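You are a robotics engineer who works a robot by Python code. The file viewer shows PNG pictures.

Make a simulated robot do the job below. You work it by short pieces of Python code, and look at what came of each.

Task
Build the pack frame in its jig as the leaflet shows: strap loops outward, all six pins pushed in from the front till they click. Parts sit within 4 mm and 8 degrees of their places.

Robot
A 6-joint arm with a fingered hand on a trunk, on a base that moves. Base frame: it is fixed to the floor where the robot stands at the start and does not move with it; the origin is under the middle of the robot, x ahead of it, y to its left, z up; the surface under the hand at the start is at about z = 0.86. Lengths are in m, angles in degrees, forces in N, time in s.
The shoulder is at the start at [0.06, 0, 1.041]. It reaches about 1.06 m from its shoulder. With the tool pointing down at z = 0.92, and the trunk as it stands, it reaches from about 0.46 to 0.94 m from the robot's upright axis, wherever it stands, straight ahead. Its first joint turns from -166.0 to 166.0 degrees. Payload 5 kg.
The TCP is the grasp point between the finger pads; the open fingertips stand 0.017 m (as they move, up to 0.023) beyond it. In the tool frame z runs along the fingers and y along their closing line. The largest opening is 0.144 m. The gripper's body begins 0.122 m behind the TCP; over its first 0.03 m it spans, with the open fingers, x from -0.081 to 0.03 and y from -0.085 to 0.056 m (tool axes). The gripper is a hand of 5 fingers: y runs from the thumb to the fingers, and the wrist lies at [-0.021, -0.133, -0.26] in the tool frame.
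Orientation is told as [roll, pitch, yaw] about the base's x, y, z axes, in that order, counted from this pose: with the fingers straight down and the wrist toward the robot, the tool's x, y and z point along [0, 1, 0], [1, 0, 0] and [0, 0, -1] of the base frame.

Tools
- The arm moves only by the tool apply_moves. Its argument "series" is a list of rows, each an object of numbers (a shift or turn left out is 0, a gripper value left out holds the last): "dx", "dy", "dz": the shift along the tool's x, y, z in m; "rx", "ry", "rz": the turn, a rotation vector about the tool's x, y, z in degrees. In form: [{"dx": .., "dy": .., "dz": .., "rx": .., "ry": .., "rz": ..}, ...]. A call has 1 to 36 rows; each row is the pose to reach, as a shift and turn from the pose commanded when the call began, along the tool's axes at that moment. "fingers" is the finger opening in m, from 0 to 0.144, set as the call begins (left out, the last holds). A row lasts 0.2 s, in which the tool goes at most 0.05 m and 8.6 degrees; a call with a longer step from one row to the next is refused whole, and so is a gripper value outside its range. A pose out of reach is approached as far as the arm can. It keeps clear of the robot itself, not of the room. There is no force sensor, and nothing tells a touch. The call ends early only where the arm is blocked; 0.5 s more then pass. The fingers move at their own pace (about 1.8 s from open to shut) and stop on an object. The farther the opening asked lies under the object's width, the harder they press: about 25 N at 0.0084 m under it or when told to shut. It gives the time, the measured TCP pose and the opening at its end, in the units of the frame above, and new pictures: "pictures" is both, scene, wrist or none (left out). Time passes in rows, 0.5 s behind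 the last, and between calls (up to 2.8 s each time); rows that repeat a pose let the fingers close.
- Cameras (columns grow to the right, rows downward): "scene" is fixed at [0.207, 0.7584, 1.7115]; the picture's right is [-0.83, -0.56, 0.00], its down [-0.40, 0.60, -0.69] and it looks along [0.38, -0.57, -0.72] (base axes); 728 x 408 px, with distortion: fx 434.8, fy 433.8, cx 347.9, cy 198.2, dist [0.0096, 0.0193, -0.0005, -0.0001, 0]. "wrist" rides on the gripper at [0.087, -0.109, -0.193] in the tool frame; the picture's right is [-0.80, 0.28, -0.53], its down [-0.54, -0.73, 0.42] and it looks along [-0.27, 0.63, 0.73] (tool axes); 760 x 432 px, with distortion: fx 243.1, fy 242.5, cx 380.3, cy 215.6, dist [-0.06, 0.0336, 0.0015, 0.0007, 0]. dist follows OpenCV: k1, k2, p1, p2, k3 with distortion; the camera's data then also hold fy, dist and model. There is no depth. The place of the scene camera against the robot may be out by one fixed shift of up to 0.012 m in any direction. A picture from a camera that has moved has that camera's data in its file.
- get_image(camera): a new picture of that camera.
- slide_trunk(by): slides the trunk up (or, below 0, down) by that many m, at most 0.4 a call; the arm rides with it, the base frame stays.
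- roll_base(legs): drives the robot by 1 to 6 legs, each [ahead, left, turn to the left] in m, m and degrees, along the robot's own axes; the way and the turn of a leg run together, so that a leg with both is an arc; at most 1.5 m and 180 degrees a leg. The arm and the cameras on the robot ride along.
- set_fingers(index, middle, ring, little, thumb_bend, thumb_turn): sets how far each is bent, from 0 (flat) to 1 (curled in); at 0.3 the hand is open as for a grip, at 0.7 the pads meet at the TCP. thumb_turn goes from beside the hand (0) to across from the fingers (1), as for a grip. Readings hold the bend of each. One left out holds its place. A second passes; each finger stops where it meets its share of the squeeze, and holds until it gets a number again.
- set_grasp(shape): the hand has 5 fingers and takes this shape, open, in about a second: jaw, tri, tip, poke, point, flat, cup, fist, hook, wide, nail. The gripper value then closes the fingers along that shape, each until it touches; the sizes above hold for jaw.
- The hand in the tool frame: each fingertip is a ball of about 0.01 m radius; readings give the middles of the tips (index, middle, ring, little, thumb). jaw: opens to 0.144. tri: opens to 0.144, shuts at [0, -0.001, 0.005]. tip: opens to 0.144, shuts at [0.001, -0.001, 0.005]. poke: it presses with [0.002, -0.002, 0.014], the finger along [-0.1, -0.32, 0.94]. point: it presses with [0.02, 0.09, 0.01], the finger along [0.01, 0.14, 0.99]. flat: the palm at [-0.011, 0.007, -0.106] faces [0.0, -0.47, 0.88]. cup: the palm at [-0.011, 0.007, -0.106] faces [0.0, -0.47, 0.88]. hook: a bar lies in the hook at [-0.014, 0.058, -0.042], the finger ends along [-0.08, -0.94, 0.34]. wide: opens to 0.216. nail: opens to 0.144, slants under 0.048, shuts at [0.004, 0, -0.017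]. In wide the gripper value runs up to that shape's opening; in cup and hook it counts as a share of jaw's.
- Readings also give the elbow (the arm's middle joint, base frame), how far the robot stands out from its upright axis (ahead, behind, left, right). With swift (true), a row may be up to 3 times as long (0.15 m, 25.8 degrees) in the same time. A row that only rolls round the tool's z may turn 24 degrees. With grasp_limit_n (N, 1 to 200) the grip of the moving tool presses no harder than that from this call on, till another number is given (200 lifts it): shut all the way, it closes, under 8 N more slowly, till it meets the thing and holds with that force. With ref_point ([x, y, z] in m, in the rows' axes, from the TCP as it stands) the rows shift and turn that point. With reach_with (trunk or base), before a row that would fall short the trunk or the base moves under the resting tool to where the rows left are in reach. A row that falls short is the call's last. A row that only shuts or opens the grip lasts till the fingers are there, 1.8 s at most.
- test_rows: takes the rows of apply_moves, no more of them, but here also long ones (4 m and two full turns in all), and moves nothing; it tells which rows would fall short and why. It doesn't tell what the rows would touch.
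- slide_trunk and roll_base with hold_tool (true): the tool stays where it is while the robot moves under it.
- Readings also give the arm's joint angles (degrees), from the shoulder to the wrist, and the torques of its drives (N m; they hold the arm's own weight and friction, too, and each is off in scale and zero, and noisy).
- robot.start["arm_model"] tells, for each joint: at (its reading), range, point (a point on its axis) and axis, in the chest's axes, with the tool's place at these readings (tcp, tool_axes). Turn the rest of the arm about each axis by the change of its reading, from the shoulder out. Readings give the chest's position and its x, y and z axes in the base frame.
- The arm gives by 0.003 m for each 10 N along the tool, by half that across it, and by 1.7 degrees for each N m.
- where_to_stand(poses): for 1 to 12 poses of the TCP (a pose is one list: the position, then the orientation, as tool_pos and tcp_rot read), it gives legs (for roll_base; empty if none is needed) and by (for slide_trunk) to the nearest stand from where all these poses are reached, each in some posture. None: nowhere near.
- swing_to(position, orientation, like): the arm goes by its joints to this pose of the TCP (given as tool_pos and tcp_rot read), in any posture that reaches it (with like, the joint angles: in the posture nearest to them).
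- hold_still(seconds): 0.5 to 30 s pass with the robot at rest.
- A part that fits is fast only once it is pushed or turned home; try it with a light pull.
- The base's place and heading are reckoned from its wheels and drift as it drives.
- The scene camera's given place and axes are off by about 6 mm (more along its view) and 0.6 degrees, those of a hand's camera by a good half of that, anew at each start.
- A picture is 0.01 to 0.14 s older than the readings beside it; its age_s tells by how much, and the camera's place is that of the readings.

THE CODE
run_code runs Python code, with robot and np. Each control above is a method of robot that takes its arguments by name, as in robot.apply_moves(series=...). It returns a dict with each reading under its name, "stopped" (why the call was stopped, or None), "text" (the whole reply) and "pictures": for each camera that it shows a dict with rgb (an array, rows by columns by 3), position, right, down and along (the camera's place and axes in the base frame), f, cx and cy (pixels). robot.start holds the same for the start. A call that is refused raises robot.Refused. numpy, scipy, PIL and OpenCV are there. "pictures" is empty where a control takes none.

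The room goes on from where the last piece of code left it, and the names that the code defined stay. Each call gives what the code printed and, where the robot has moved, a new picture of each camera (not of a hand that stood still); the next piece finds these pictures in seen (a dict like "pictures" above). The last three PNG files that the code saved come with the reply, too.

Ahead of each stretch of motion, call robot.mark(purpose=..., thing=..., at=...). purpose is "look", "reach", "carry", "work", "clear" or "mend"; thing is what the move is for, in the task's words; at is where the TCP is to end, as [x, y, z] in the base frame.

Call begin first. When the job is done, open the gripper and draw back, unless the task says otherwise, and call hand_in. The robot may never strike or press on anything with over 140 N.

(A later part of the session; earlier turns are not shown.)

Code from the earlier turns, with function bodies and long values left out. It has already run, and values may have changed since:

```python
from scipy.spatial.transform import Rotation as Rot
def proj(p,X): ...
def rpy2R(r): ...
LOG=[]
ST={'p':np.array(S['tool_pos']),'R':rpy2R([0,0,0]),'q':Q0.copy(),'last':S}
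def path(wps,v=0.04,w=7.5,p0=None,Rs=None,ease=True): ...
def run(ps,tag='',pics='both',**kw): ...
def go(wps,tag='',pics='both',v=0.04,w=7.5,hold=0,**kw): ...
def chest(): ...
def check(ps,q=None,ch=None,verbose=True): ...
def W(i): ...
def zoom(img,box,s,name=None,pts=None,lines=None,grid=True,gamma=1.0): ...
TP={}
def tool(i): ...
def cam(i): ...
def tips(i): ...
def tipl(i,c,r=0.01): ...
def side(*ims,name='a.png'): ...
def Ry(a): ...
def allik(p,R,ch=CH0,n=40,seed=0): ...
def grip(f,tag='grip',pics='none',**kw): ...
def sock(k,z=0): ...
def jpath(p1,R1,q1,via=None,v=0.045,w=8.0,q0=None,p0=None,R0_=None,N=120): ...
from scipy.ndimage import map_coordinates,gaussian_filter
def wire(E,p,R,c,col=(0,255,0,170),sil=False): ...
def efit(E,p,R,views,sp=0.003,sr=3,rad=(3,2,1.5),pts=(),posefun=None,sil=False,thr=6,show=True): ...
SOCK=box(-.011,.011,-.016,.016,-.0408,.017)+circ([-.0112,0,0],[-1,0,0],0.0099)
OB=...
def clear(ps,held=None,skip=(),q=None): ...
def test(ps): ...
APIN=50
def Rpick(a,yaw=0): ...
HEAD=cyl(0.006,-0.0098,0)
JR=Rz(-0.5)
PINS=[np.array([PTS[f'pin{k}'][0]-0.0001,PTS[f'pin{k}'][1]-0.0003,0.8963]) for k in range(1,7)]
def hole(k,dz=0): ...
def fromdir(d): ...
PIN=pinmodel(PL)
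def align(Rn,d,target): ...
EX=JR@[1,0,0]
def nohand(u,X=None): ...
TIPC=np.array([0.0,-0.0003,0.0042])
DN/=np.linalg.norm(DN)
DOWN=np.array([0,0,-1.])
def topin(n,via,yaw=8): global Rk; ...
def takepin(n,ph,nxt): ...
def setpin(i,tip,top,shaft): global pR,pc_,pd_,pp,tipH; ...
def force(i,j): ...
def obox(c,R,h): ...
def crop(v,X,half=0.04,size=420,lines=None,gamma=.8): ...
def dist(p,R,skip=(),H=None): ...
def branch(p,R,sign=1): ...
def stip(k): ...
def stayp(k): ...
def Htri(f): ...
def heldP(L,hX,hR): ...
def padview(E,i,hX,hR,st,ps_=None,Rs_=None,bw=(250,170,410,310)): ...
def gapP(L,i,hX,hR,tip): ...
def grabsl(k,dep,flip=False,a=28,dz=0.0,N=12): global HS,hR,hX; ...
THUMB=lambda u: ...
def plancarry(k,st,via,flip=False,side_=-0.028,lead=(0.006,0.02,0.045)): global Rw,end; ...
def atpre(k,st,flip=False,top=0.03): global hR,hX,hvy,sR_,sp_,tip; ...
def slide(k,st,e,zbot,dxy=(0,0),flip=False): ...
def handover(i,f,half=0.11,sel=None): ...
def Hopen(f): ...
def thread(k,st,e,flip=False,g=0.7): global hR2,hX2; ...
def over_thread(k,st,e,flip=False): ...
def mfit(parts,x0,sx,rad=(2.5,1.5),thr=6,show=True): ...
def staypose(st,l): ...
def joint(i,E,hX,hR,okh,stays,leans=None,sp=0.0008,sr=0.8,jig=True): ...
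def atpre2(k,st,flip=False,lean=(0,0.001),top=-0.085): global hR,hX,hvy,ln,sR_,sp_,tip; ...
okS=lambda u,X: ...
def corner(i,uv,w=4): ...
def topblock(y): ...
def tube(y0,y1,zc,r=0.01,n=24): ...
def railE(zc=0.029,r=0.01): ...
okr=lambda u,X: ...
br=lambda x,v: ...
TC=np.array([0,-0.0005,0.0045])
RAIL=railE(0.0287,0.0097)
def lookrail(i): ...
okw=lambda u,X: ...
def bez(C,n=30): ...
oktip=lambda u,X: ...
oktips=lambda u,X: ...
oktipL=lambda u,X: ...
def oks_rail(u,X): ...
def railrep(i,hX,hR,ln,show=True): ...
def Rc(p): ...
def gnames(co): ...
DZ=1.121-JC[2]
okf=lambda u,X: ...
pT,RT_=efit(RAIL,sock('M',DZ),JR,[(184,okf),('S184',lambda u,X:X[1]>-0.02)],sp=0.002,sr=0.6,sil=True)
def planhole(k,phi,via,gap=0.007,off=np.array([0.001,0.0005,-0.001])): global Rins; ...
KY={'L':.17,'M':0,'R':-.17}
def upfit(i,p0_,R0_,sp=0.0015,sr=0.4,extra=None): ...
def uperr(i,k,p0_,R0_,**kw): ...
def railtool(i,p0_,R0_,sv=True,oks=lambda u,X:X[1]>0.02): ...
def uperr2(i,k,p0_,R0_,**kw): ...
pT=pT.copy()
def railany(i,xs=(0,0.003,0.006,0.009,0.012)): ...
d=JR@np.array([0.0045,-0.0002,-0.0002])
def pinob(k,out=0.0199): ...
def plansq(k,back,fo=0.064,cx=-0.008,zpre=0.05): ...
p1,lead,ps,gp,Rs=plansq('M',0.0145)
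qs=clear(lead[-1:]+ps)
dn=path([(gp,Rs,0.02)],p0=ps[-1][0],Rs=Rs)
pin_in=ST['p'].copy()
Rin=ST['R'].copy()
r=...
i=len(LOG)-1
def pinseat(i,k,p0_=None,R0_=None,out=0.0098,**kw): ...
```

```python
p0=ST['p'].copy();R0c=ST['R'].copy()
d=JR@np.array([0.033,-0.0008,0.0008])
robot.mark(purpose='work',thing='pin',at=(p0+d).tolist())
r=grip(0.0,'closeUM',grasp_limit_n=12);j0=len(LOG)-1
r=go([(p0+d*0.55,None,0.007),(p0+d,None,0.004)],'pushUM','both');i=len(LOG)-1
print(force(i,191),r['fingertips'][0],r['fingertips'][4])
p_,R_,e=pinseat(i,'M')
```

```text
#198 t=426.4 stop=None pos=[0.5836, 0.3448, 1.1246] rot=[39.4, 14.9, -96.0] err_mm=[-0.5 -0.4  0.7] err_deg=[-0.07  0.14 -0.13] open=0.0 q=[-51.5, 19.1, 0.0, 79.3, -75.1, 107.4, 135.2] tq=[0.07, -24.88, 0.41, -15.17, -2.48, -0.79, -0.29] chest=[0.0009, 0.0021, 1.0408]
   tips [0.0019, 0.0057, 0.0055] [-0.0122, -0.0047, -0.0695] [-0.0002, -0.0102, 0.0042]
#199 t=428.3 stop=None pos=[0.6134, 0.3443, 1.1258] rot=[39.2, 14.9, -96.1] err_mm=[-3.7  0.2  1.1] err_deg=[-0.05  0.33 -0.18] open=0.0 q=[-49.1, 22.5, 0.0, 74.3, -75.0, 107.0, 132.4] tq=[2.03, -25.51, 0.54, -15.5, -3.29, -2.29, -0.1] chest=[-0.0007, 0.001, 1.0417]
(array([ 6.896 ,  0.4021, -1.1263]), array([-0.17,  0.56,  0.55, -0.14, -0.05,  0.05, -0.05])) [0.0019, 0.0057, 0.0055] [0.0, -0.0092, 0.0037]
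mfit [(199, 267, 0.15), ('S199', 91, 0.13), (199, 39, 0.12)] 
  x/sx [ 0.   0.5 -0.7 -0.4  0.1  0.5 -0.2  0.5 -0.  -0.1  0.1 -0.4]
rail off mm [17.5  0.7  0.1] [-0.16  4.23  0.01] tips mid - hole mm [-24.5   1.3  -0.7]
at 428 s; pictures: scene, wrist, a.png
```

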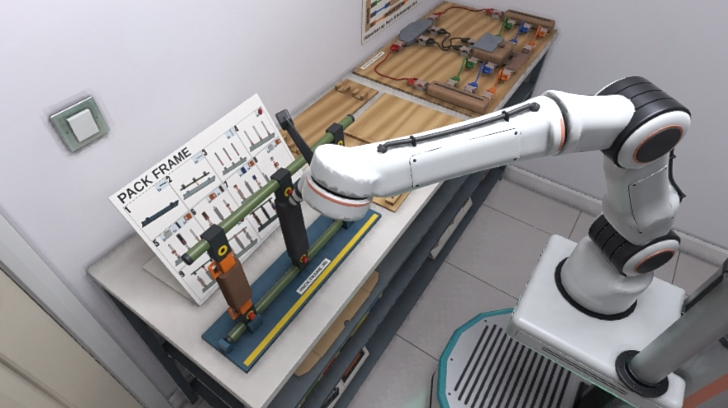

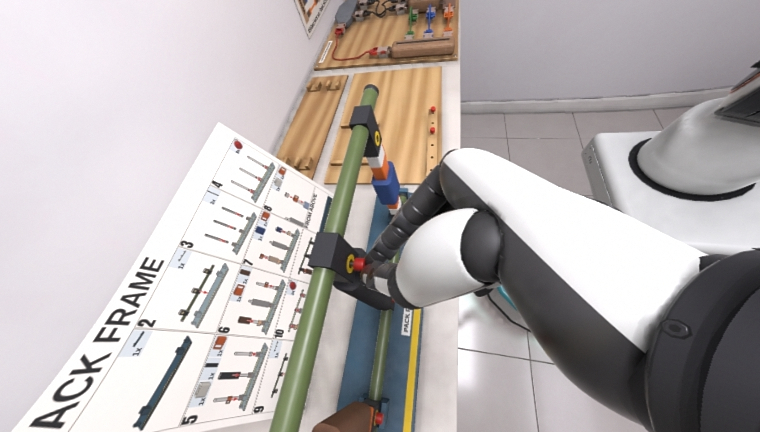

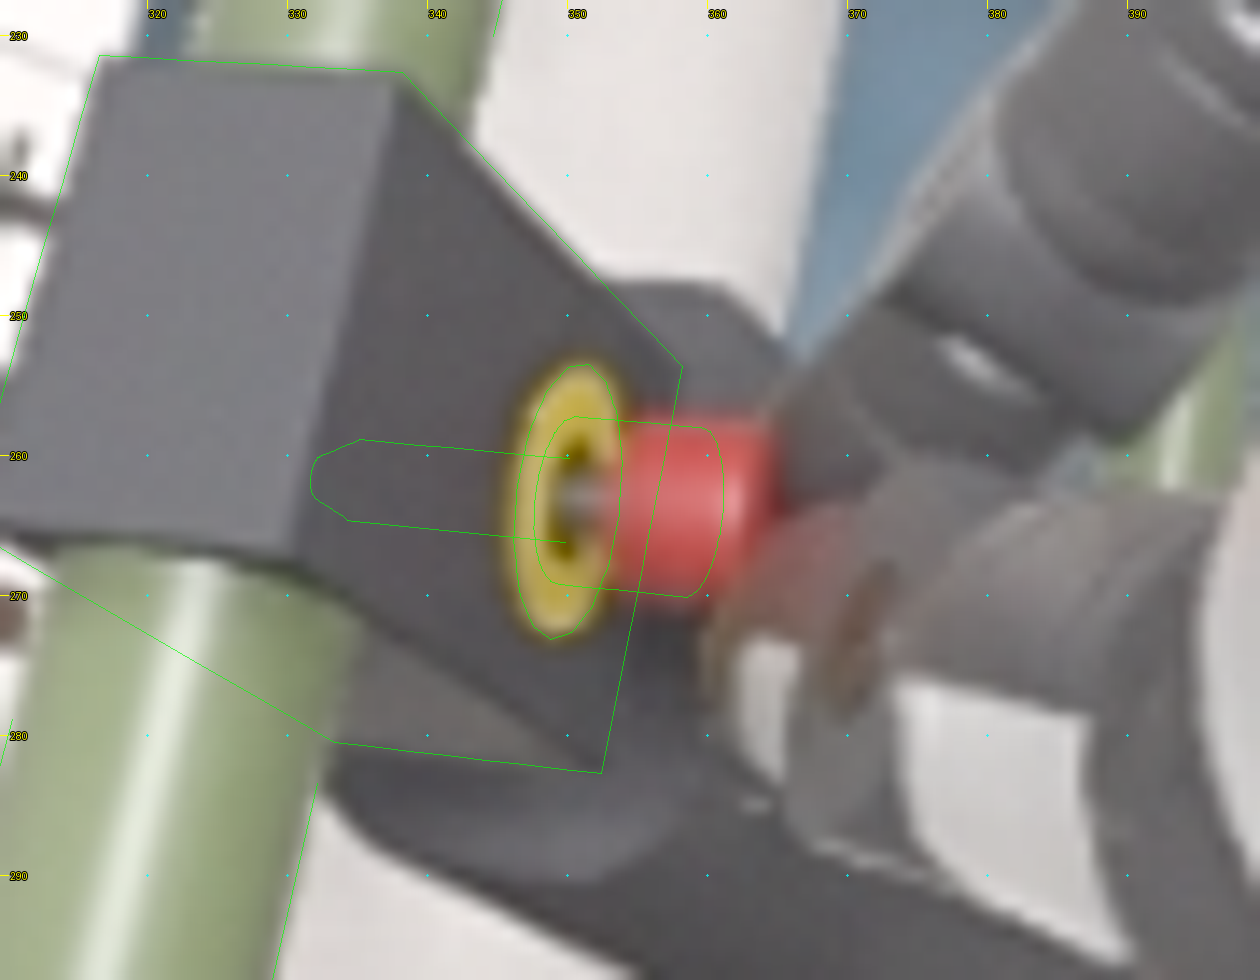

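```python
side(crop('S197',sock('L'),0.05,600,gamma=.7),crop('S199',sock('L'),0.05,600,gamma=.7),crop('S196',sock('L'),0.05,600,gamma=.7),name='a.png')
ims=[]
for j,k in((68,'L'),(81,'M'),(82,'M'),(97,'R'),(69,'L'),(83,'M'),(98,'R')):
    try:
        c=cam(j);c0=sock(k);ims.append(crop(j,hole(k)-0.005*EX,0.022,450,wire(PIN,c0-(0.011+0.0098)*EX,fromdir(EX),c,sil=True)+wire(SOCK,c0,JR,c),gamma=.6))
    except Exception as ex:print(j,ex)
side(*ims[:4],name='b.png');side(*ims[4:],name='c.png')
```

```text
at 428 s; pictures: a.png, b.png, c.png
```

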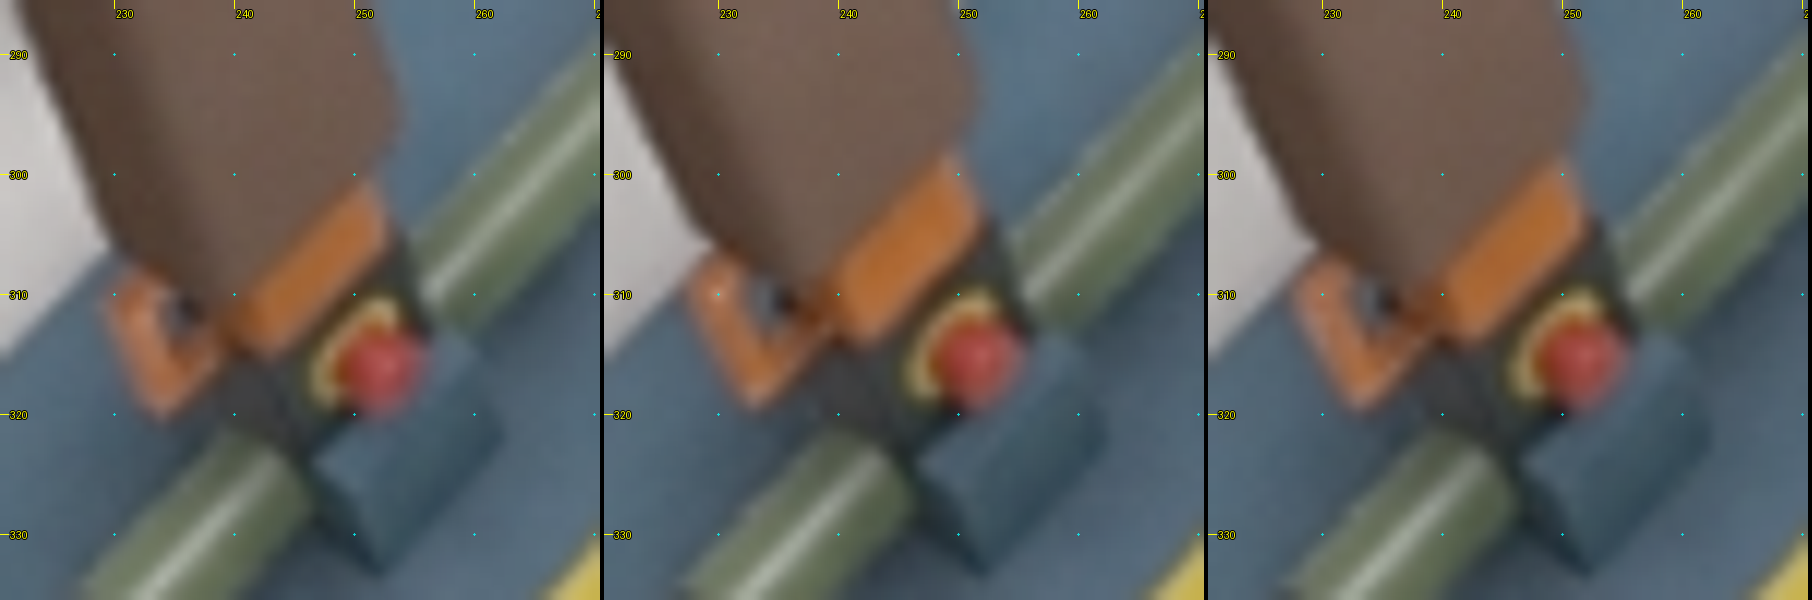

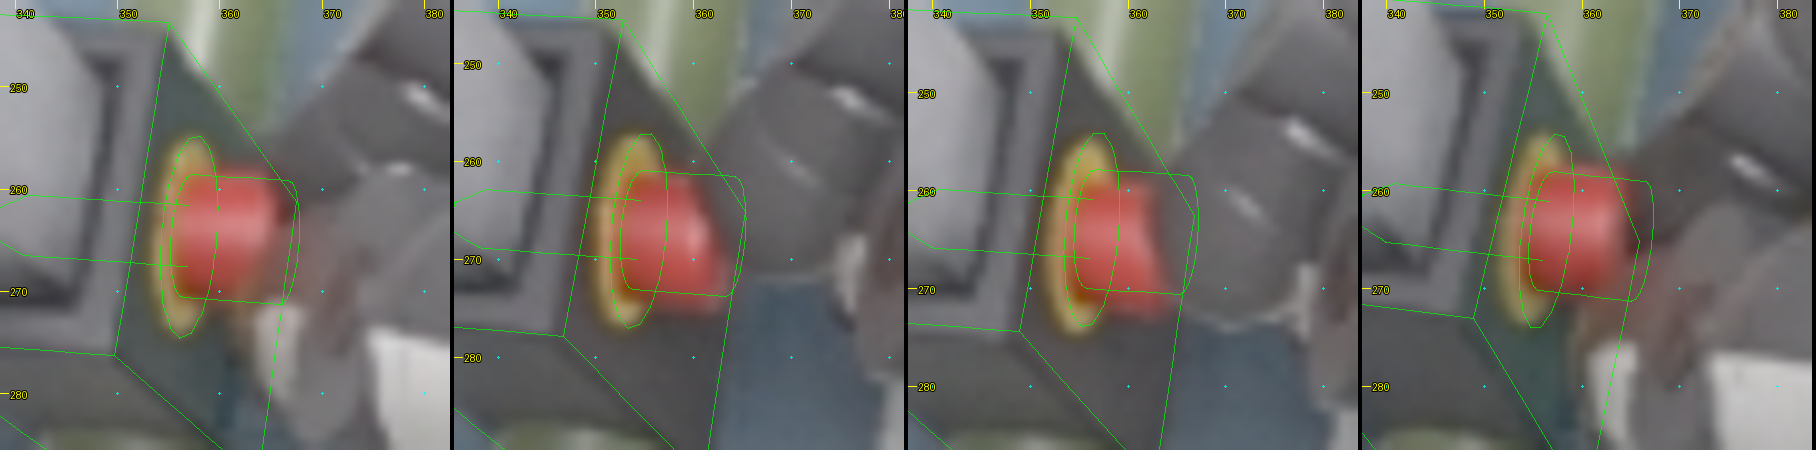

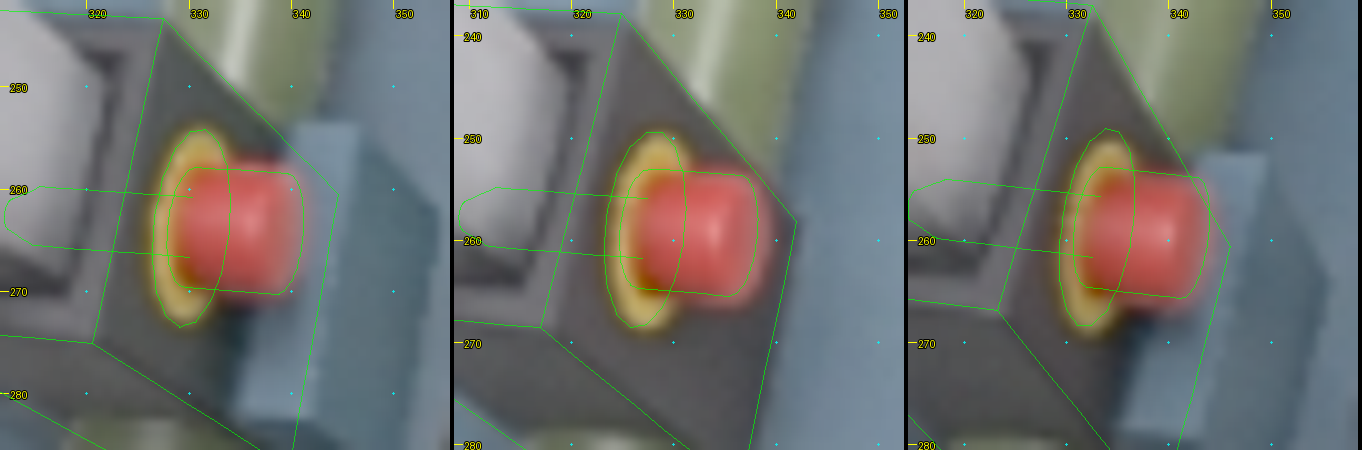

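```python
d=JR@np.array([0.005,-0.0004,0.0002])
robot.mark(purpose='work',thing='pin',at=(ST['p']+d).tolist())
r=go([(ST['p']+d,None,0.0025)],'pushUM2','both');i=len(LOG)-1
print(force(i,191),r['fingertips'][0],r['fingertips'][4])
def railany(i,lo=-0.005,hi=0.03):
    TP.pop(i,None);c=cam(i);img=gaussian_filter(W(i)['rgb'].astype(float),(0.7,0.7,0));G=np.sqrt(sum((np.gradient(img[...,ch],axis=a))**2 for ch in range(3) for a in(0,1)));best=None
    for x in np.arange(lo,hi,0.0007):
        p0_,R0_=pT+x*EX,Ry(np.degrees(x/0.24))@RT_
        U=np.concatenate([u for u,_ in wire(RAIL,p0_,R0_,c,sil=True)]);U=np.array([u for u in U if 3<u[0]<756 and 3<u[1]<428 and nohand(u)])
        s=np.sqrt(map_coordinates(G,[U[:,1],U[:,0]],order=1)).mean()
        if best is None or s>best[0]:best=(s,x,p0_,R0_)
    return best[2],best[3]
p_,R_,e=pinseat(i,'M')
side(crop('S197',sock('L'),0.05,600,gamma=.7),crop(f'S{i}',sock('L'),0.05,600,gamma=.7),name='b.png')
```

```text
#200 t=429.6 stop=None pos=[0.617, 0.3439, 1.1266] rot=[39.1, 14.9, -96.3] err_mm=[-5.1  0.2  1.7] err_deg=[-0.03  0.43 -0.36] open=0.0 q=[-48.8, 23.1, 0.0, 73.5, -75.0, 107.1, 132.0] tq=[3.91, -25.56, 0.48, -16.32, -4.25, -3.28, 0.02] chest=[-0.0012, 0.001, 1.0417]
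(array([12.0927,  0.276 , -0.8101]), array([-0.21,  0.7 ,  0.61, -0.21, -0.06,  0.06, -0.01])) [0.0019, 0.0057, 0.0055] [-0.0012, -0.0094, 0.004]
mfit [(200, 249, 0.15), ('S200', 87, 0.18), (200, 40, 0.13)] 
  x/sx [-0.1  0.7 -0.8 -0.4  0.1  0.5 -0.   0.7 -0.1 -0.1  0.1 -0.4]
rail off mm [15.7  0.8  0.1] [-0.16  3.89  0.01] tips mid - hole mm [-19.1   1.3  -0.7]
at 430 s; pictures: scene, wrist, a.png, b.png
```

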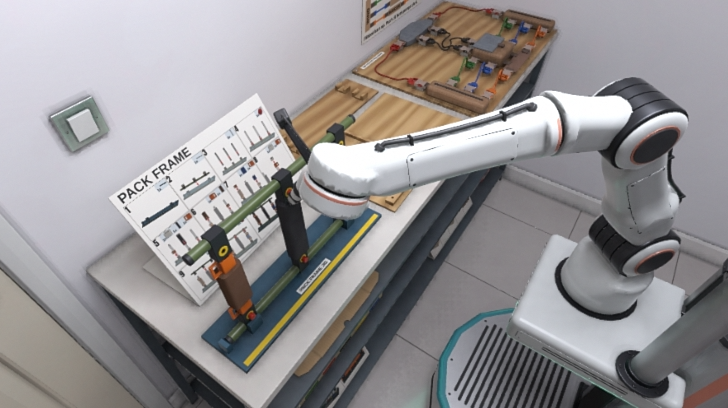

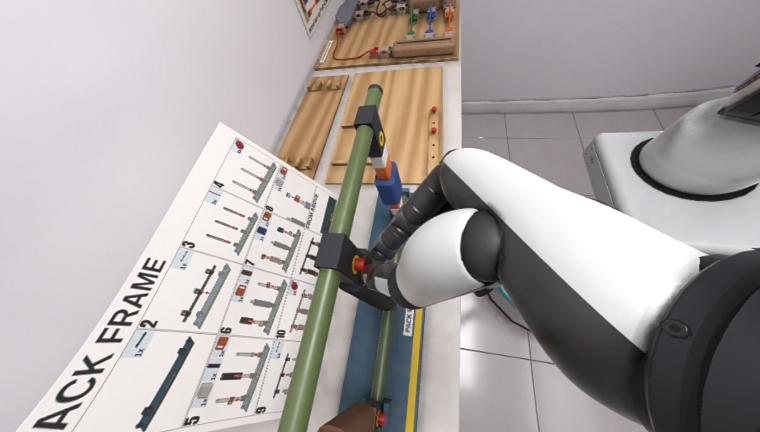

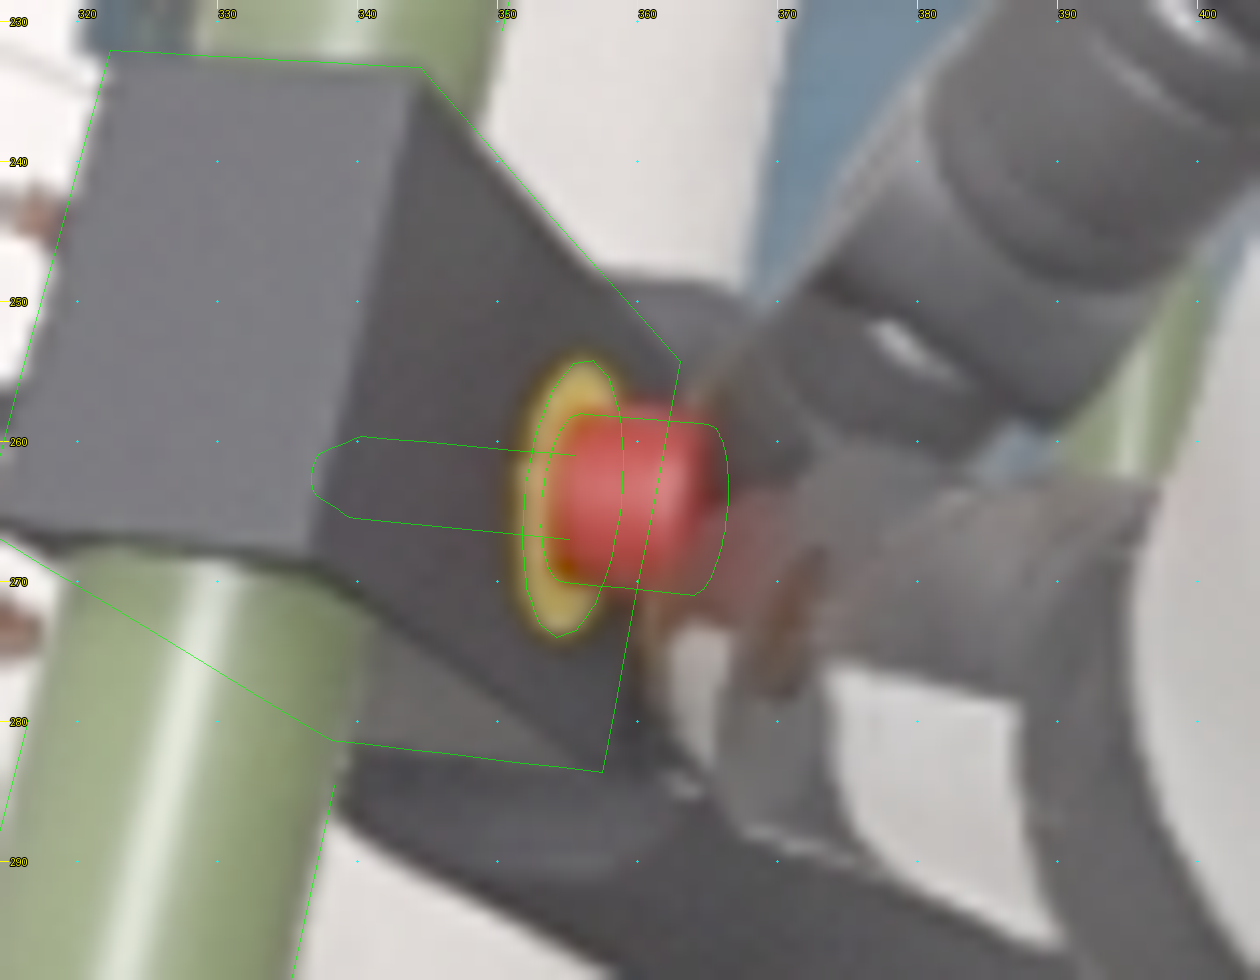

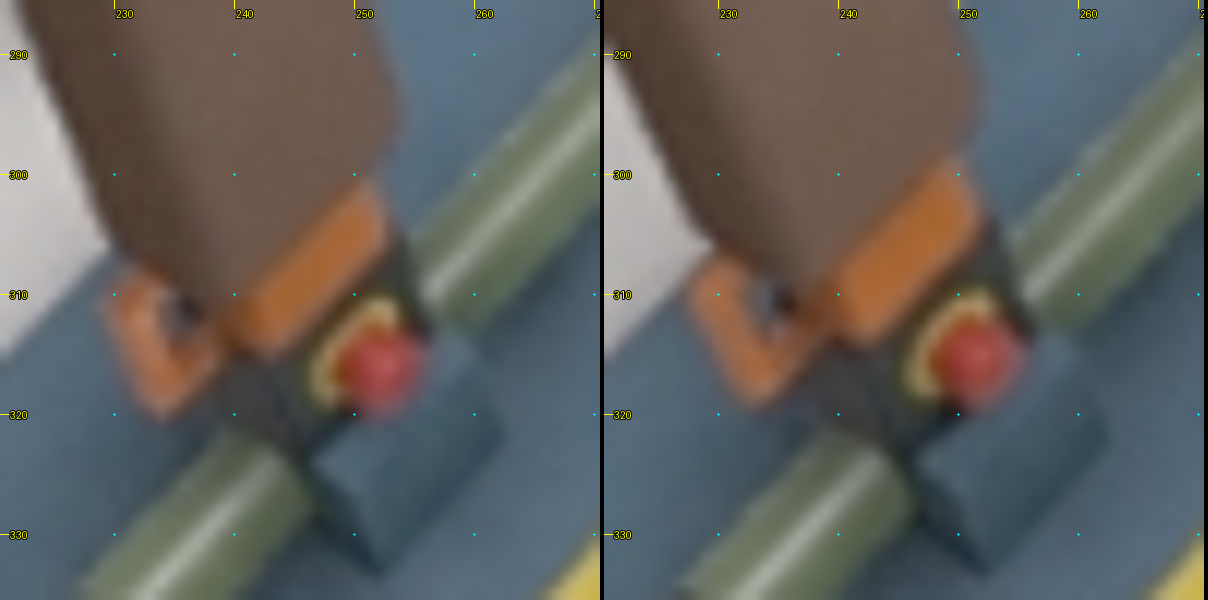

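```python
p0=ST['p'].copy();R0c=ST['R'].copy()
robot.mark(purpose='clear',thing='pin',at=(p0-0.05*EX).tolist())
r=run([(p0-d_*EX,R0c) for d_ in(0.005,0.011,0.017,0.023,0.03,0.04,0.05)],'offUM','both');i=len(LOG)-1
p_,R_,e=pinseat(i,'M')
HS=Hopen(0.024);n=3
Rk=align(Rpick(APIN,8),DN,DOWN);gp=PINS[n]+[0,0,-0.0047]-Rk@TIPC;pre=gp+[0,0,0.028];q1=[q for q in allik(pre,Rk,chest()) if q[5]>0][0]
for via in ([[0.52,0.28,1.14],[0.56,-0.07,1.09]],[[0.53,0.25,1.15],[0.55,-0.10,1.10],[0.57,-0.085,1.0]]):
    ps,qq=jpath(pre,Rk,q1,via=via,w=8.3);qs=clear(ps);test(ps);print(qs[:,3].max())
```

```text
#201 t=431.5 stop=None pos=[0.5708, 0.3435, 1.1248] rot=[39.5, 14.8, -95.9] err_mm=[-1.3 -0.6 -0.1] err_deg=[-0.17  0.05 -0.06] open=0.0 q=[-52.6, 17.7, 0.0, 81.2, -75.3, 107.7, 136.1] tq=[0.45, -23.44, 0.46, -15.49, -2.42, -0.69, -0.35] chest=[-0.0002, 0.001, 1.0417]
mfit [(201, 268, 0.15), ('S201', 95, 0.2), (201, 40, 0.14)] 
  x/sx [-0.6  0.9 -1.  -0.4  0.1  0.1 -0.4 -0.1 -0.1  0.  -0.2 -0.1]
rail off mm [0.9 0.3 0.1] [-0.13  0.42  0.07] tips mid - hole mm [-49.1   1.2   0.3]
rows 18 ikerr 0.0 qend [ -13.    4.    0.  138. -119.   51.   67.] maxstep 6.0 clear(d,row,sphere) {'table': (0.045, 17, 6), 'tray': (0.04, 17, 6), 'stayM': (0.046, 0, 6), 'stayR': (0.057, 6, 0), 'pins': (0.012, 17, 6), 'padM': (0.037, 0, 5), 'topR': (0.054, 7, 0), 'railT': (0.041, 0, 6), 'upM': (0.022, 0, 6)}
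every row is in reach
138.18549286643108
rows 19 ikerr 0.0 qend [ -13.    4.    0.  138. -119.   51.   67.] maxstep 8.0 clear(d,row,sphere) {'table': (0.045, 18, 6), 'tray': (0.04, 18, 6), 'stayM': (0.046, 0, 6), 'stayR': (0.058, 4, 0), 'pins': (0.012, 18, 6), 'padM': (0.037, 0, 5), 'topR': (0.056, 4, 5), 'railT': (0.041, 0, 6), 'upM': (0.021, 0, 6)}
every row is in reach
137.8189778291979
at 431 s; pictures: scene, wrist, a.png
```

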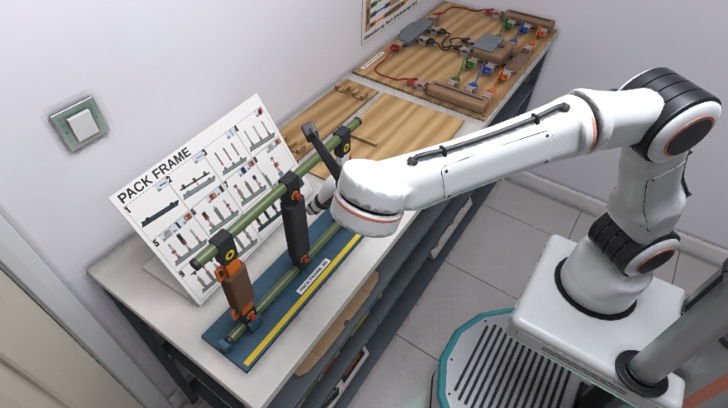

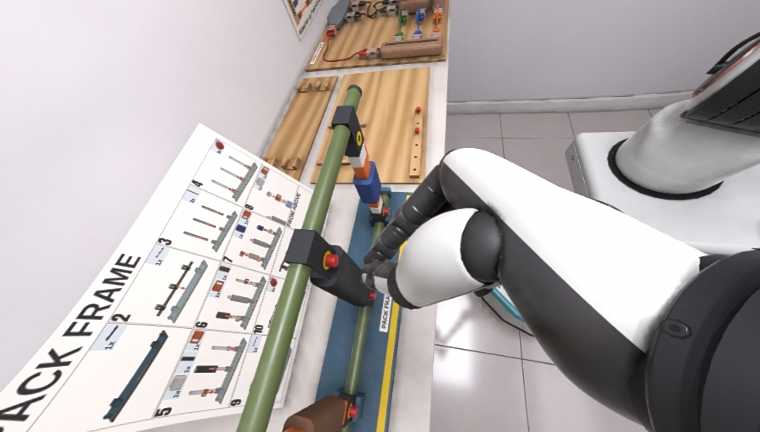

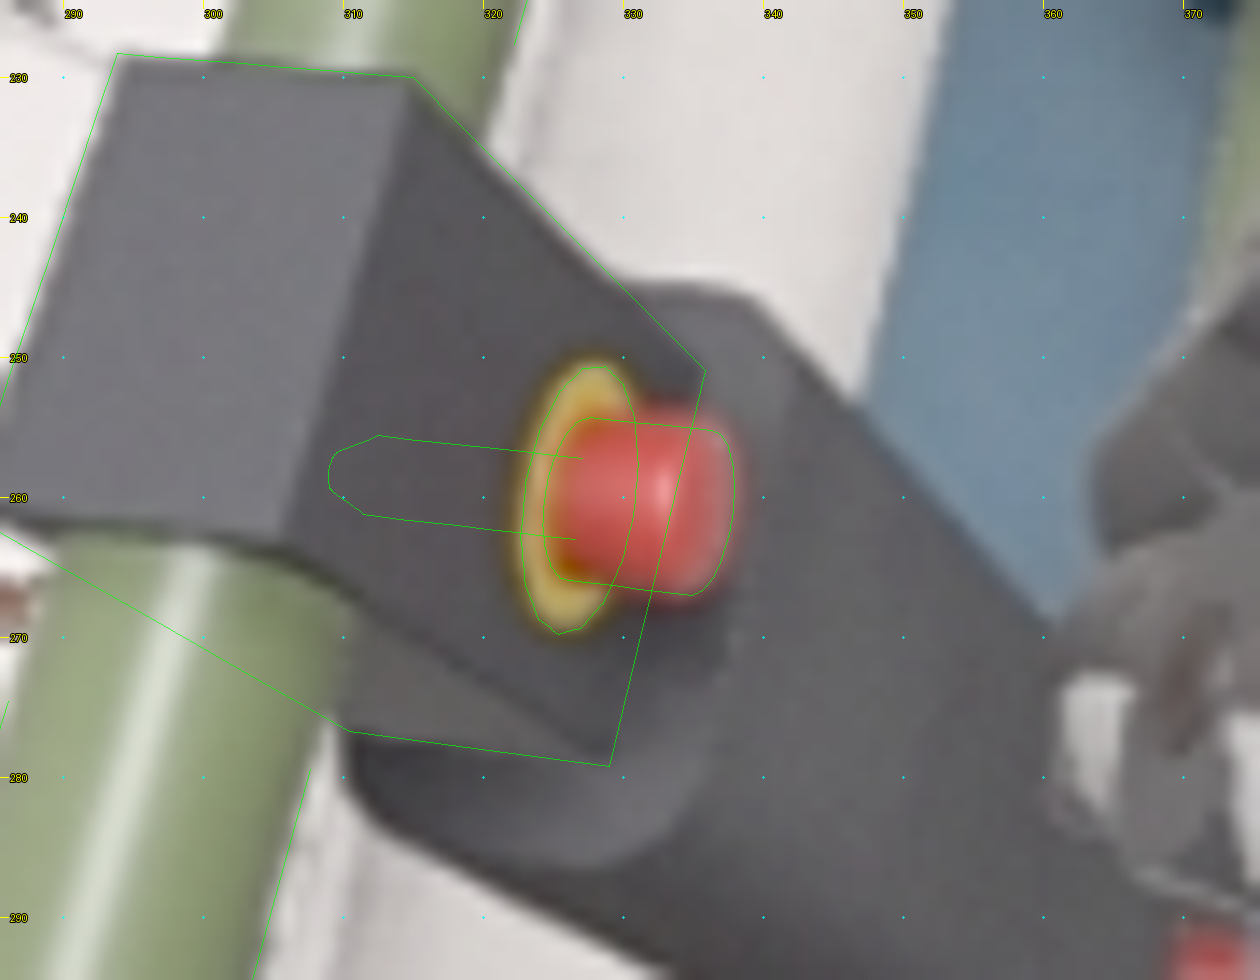

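```python
LEFT=[3,5]
def lookpin(n):
    i=len(LOG)-1;t,R=tool(i)
    E=[(a+PINS[k]-PINS[n],b_+PINS[k]-PINS[n],ns) for k in LEFT for a,b_,ns in HEAD]
    ph=efit(E,PINS[n],np.eye(3),[(i,lambda u,X:not(np.hypot(u[0]-368,u[1]-292)<17 or (u[1]>280 and u[0]>362) or np.hypot(u[0]-379,u[1]-247)<11.5))],sp=0.0008,sr=0.15,sil=True)[0]
    print('pin in tool',R.T@(ph+[0,0,-0.0049]-t))
    zoom(W(i)['rgb'],(310,215,420,315),9,'a.png',gamma=.8,lines=tipl(i,cam(i))+wire(E,ph,np.eye(3),cam(i),sil=True));return ph
OB['upM']=pinob('M',0.0098)
ph=topin(3,[[0.52,0.28,1.14],[0.56,-0.09,1.09]])
```

```text
rows 18 ikerr 0.0 qend [ -13.    4.    0.  138. -119.   51.   67.] maxstep 6.0 clear(d,row,sphere) {'table': (0.045, 17, 6), 'tray': (0.04, 17, 6), 'stayM': (0.046, 0, 6), 'stayR': (0.057, 6, 0), 'pins': (0.012, 17, 6), 'padM': (0.037, 0, 5), 'topR': (0.054, 6, 0), 'railT': (0.041, 0, 6), 'upM': (0.032, 0, 6)}
every row is in reach
#202 t=435.4 stop=None pos=[0.5727, -0.083, 0.9225] rot=[-49.9, -5.5, 8.1] err_mm=[-0.8 -1.9  0.1] err_deg=[-0.56  0.16  0.08] open=0.0243 q=[-13.2, 3.6, 0.0, 138.0, -118.6, 50.9, 65.7] tq=[0.87, -15.7, 0.84, -12.82, -1.42, 1.59, 0.02] chest=[0.0002, 0.0017, 1.0412]
efit [(202, 23, 0.19)] d [-0.6 -0.4 -0.2] [ 0.01  0.01 -0.01] sd [0.48 0.62 0.31] [0.14 0.15 0.14] []
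pin in tool [ 0.0227 -0.003   0.0216]
at 435 s; pictures: scene, wrist, a.png
```

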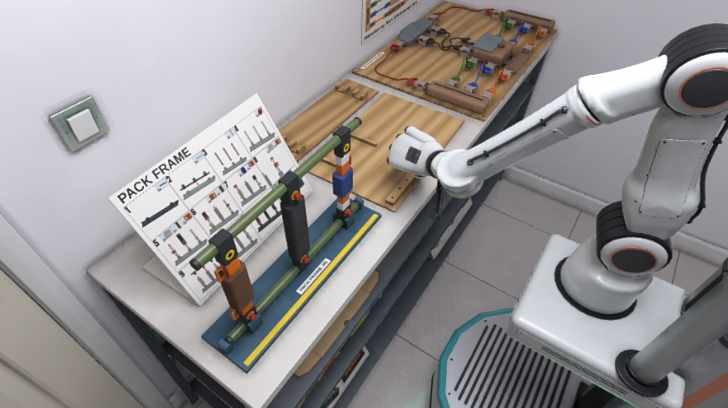

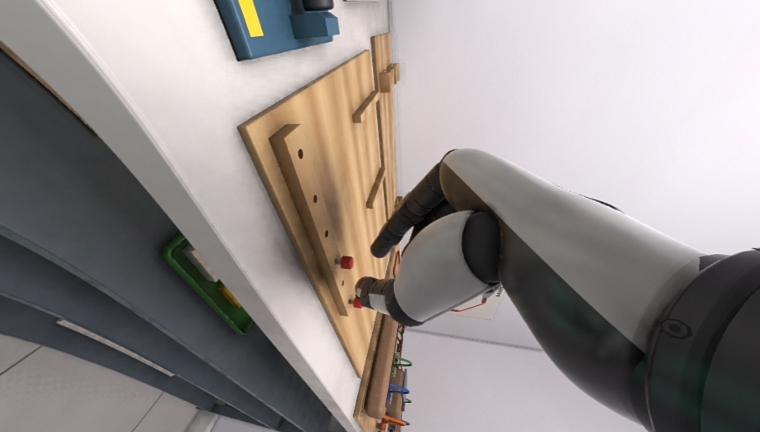

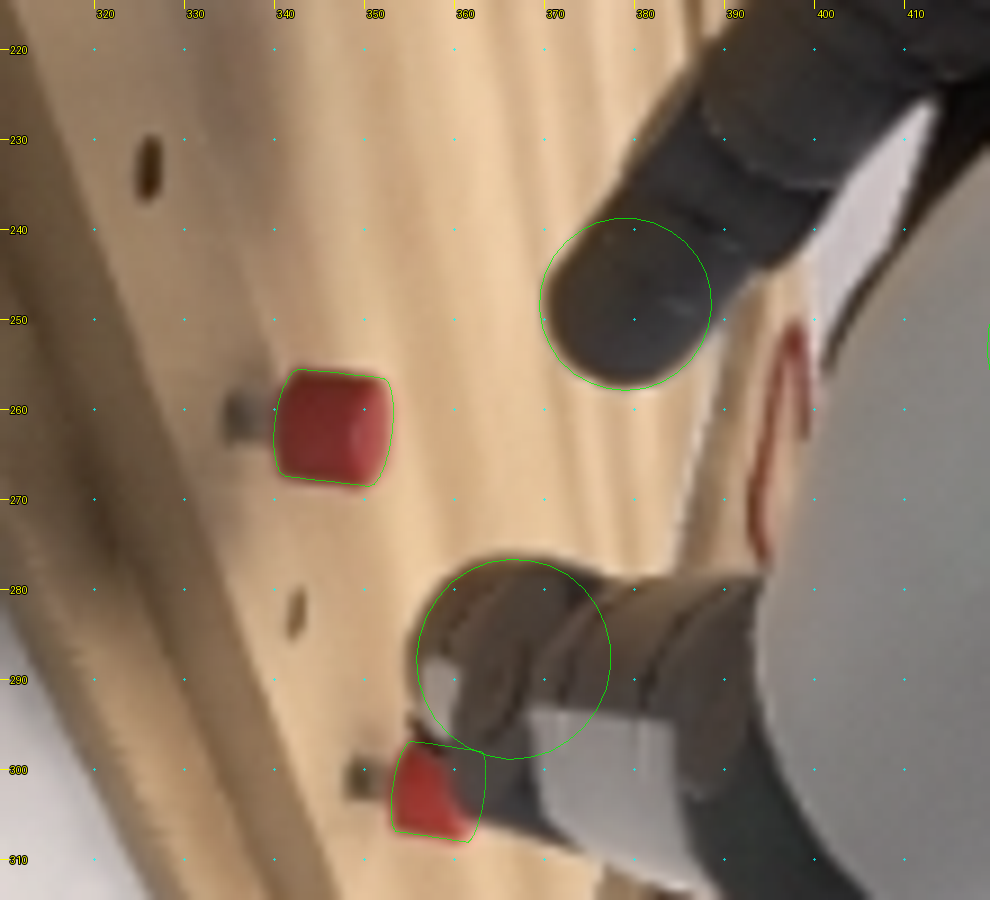

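```python
ok=takepin(3,ph,(hole('L',DZ)-0.03*EX).tolist());print(ok)
```

```text
#203 t=436.5 stop=None pos=[0.5721, -0.0813, 0.8945] rot=[-49.2, -5.8, 8.0] err_mm=[-1.3 -1.6  0.7] err_deg=[-0.35  0.09  0.06] open=0.0243 q=[-13.1, 7.5, 0.0, 138.8, -123.6, 52.0, 72.5] tq=[-0.62, -18.25, 0.5, -12.11, -1.38, 1.9, 0.14] chest=[0.0003, 0.0017, 1.0412]
efit [(203, 13, 0.08)] d [0.3 0.2 0. ] [0.01 0.01 0.  ] sd [0.6  0.71 0.3 ] [0.3 0.3 0.3] []
off centre mm [-0.4437  0.4842  0.8759]
#204 t=438.6 stop=None pos=[0.572, -0.0813, 0.8947] rot=[-49.2, -5.8, 8.0] err_mm=[-1.4 -1.6  0.9] err_deg=[-0.35  0.09  0.06] open=0.0093 q=[-13.1, 7.4, 0.0, 138.8, -123.6, 51.9, 72.4] tq=[-0.52, -17.87, 0.23, -12.42, -1.25, 1.92, 0.02] chest=[0.0002, 0.0017, 1.0412]
#205 t=440.0 stop=None pos=[0.5725, -0.0802, 0.9375] rot=[-49.0, -5.8, 8.0] err_mm=[-0.9 -0.5  3.7] err_deg=[-0.15  0.11  0.08] open=0.0093 q=[-13.1, 1.4, 0.0, 137.7, -115.7, 49.5, 63.3] tq=[-0.72, -15.14, 0.62, -14.01, -1.43, 1.53, 0.06] chest=[0.0001, 0.0016, 1.0411]
[0.0005, 0.0124, 0.0061] [-0.0001, -0.0152, 0.004]
True
at 440 s; pictures: scene, wrist, a.png
```

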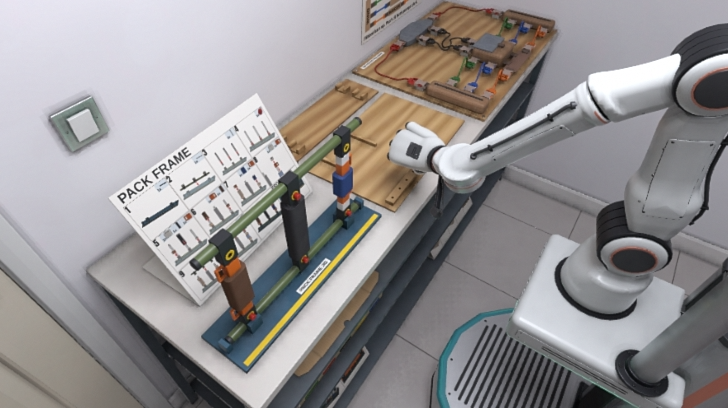

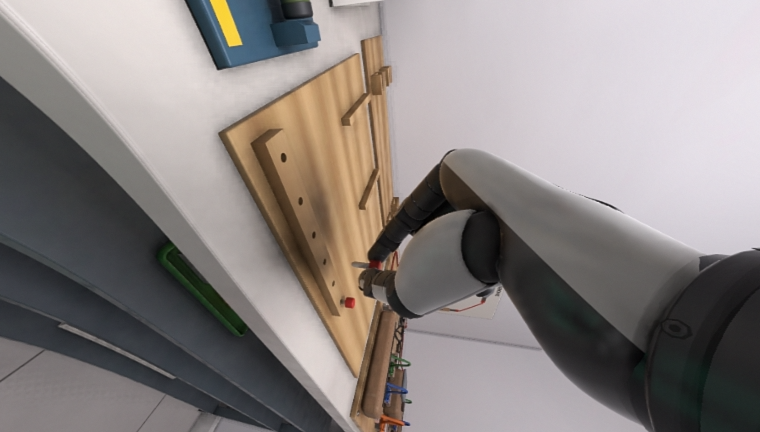

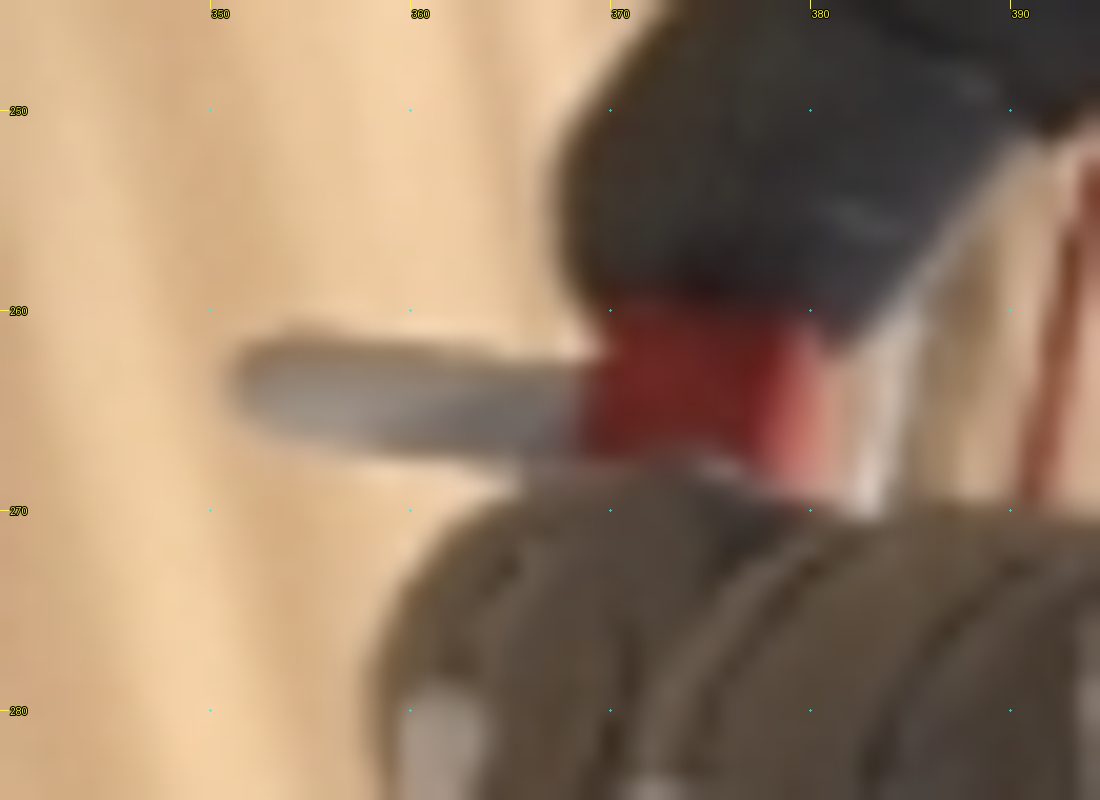

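```python
LEFT=[5]
setpin(205,(351.0,263.4),(379.2,266.3),[(355,263.8),(360,264.4),(365,265.0)])
HS=Hopen(0.011)
psL=planhole('L',33,[[0.56,-0.07,1.10],[0.52,0.30,1.15],[0.55,0.50,1.125]],off=np.array([0.0015,0.0018,0.0]))
```

```text
centre [-0.0001 -0.0001  0.0046] dir [ 0.7503 -0.098   0.6538] L 0.0296 tip [ 0.0183 -0.0025  0.0206] res [-0.2  0.1  0.4  0.2  0.2 -0.1 -0.3 -0.1 -0.2  0.3 -0.1 -0.2  0.  -0.1]
rows 22 ikerr 0.0 qend [-58.  34.   0.  55. -64. 106. 144.] maxstep 7.0 clear(d,row,sphere) {'table': (0.054, 0, 28), 'tray': (0.049, 0, 28), 'stayL': (0.027, 21, 28), 'stayR': (0.058, 8, 2), 'pins': (0.018, 0, 28), 'padM': (0.051, 12, 28), 'padL': (0.049, 21, 5), 'padR': (0.058, 7, 28), 'topL': (0.029, 21, 28), 'topR': (0.052, 8, 0), 'railT': (0.022, 21, 28), 'upM': (0.045, 12, 28)}
rows 25 ikerr 0.0 qend [-56.  36.   0.  51. -64. 107. 142.] maxstep 7.0 clear(d,row,sphere) {'table': (0.054, 0, 28), 'tray': (0.049, 0, 28), 'stayL': (0.007, 24, 28), 'stayR': (0.058, 8, 2), 'pins': (0.018, 0, 28), 'padM': (0.051, 12, 28), 'padL': (0.037, 24, 5), 'padR': (0.058, 7, 28), 'topL': (0.017, 24, 28), 'topR': (0.052, 8, 0), 'railT': (0.002, 24, 28), 'upM': (0.045, 12, 28)}
[ -60.  -16.    0.   51. -115.   51.   66.] [-13.  36.   0. 138. -64. 107. 144.]
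every row is in reach
at 440 s; pictures: scene, wrist
```

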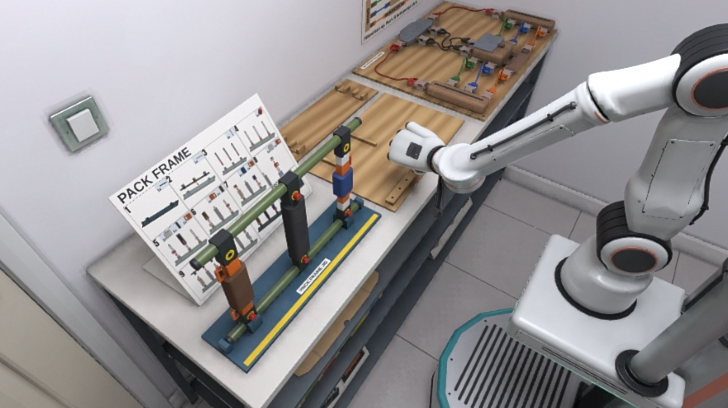

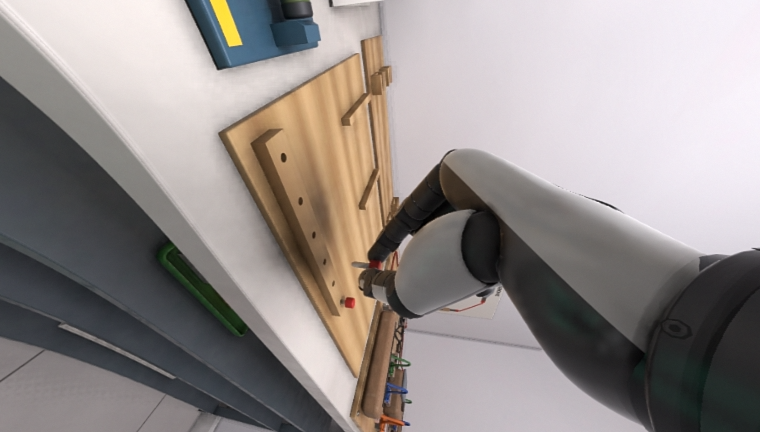

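```python
pe,Re=psL[-1]
print(dist(pe+0.016*EX,Re,H=Hopen(0.011)),dist(pe+0.016*EX,Re,H=Hopen(0.022)))
ok=test(psL+[(pe+0.02*EX,Re),(pe+0.042*EX,Re)])
if ok:
    robot.mark(purpose='carry',thing='pin',at=pe.tolist())
    r=run(psL,'preUL','both');i=len(LOG)-1
    print(r['fingertips'][0],r['fingertips'][4])
    p_,R_,e=uperr2(i,'L',pT+0.001*EX,Ry(0.3)@RT_,oks=lambda u,X:X[1]<0.02 and X[1]>-0.1)
    zoom(W(i)['rgb'],(330,245,395,285),20,'c.png',gamma=.7)
```

```text
{'stayL': (8, 6), 'topL': (6, 5), 'railT': (1, 6)} {'stayL': (9, 1), 'topL': (5, 5), 'railT': (2, 1)}
every row is in reach
#206 t=445.7 stop=None pos=[0.5923, 0.5147, 1.1251] rot=[37.5, 32.9, -97.1] err_mm=[0.  0.6 1.1] err_deg=[ 0.02 -0.07  0.06] open=0.0086 q=[-56.4, 35.9, 0.0, 51.7, -64.3, 106.4, 141.8] tq=[-0.76, -31.76, 0.64, -15.59, -1.97, -1.1, -0.27] chest=[-0.0002, 0.0016, 1.0405]
[0.0005, 0.0124, 0.0061] [-0.0001, -0.0152, 0.004]
mfit [(206, 246, 0.16), ('S206', 38, 0.11), (206, 77, 0.24)] 
  x/sx [ 0.   0.5 -1.1 -0.   0.1  0.2  0.1  0.3  0.1  0.1 -0.3 -0.4]
rail off mm [0.9 0.5 0.1] [-0.12  0.2   0.01] tip-hole mm [-6.7  0.6 -0.6] dir [1.     0.0009 0.0045]
at 446 s; pictures: scene, wrist, a.png, b.png, c.png
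```

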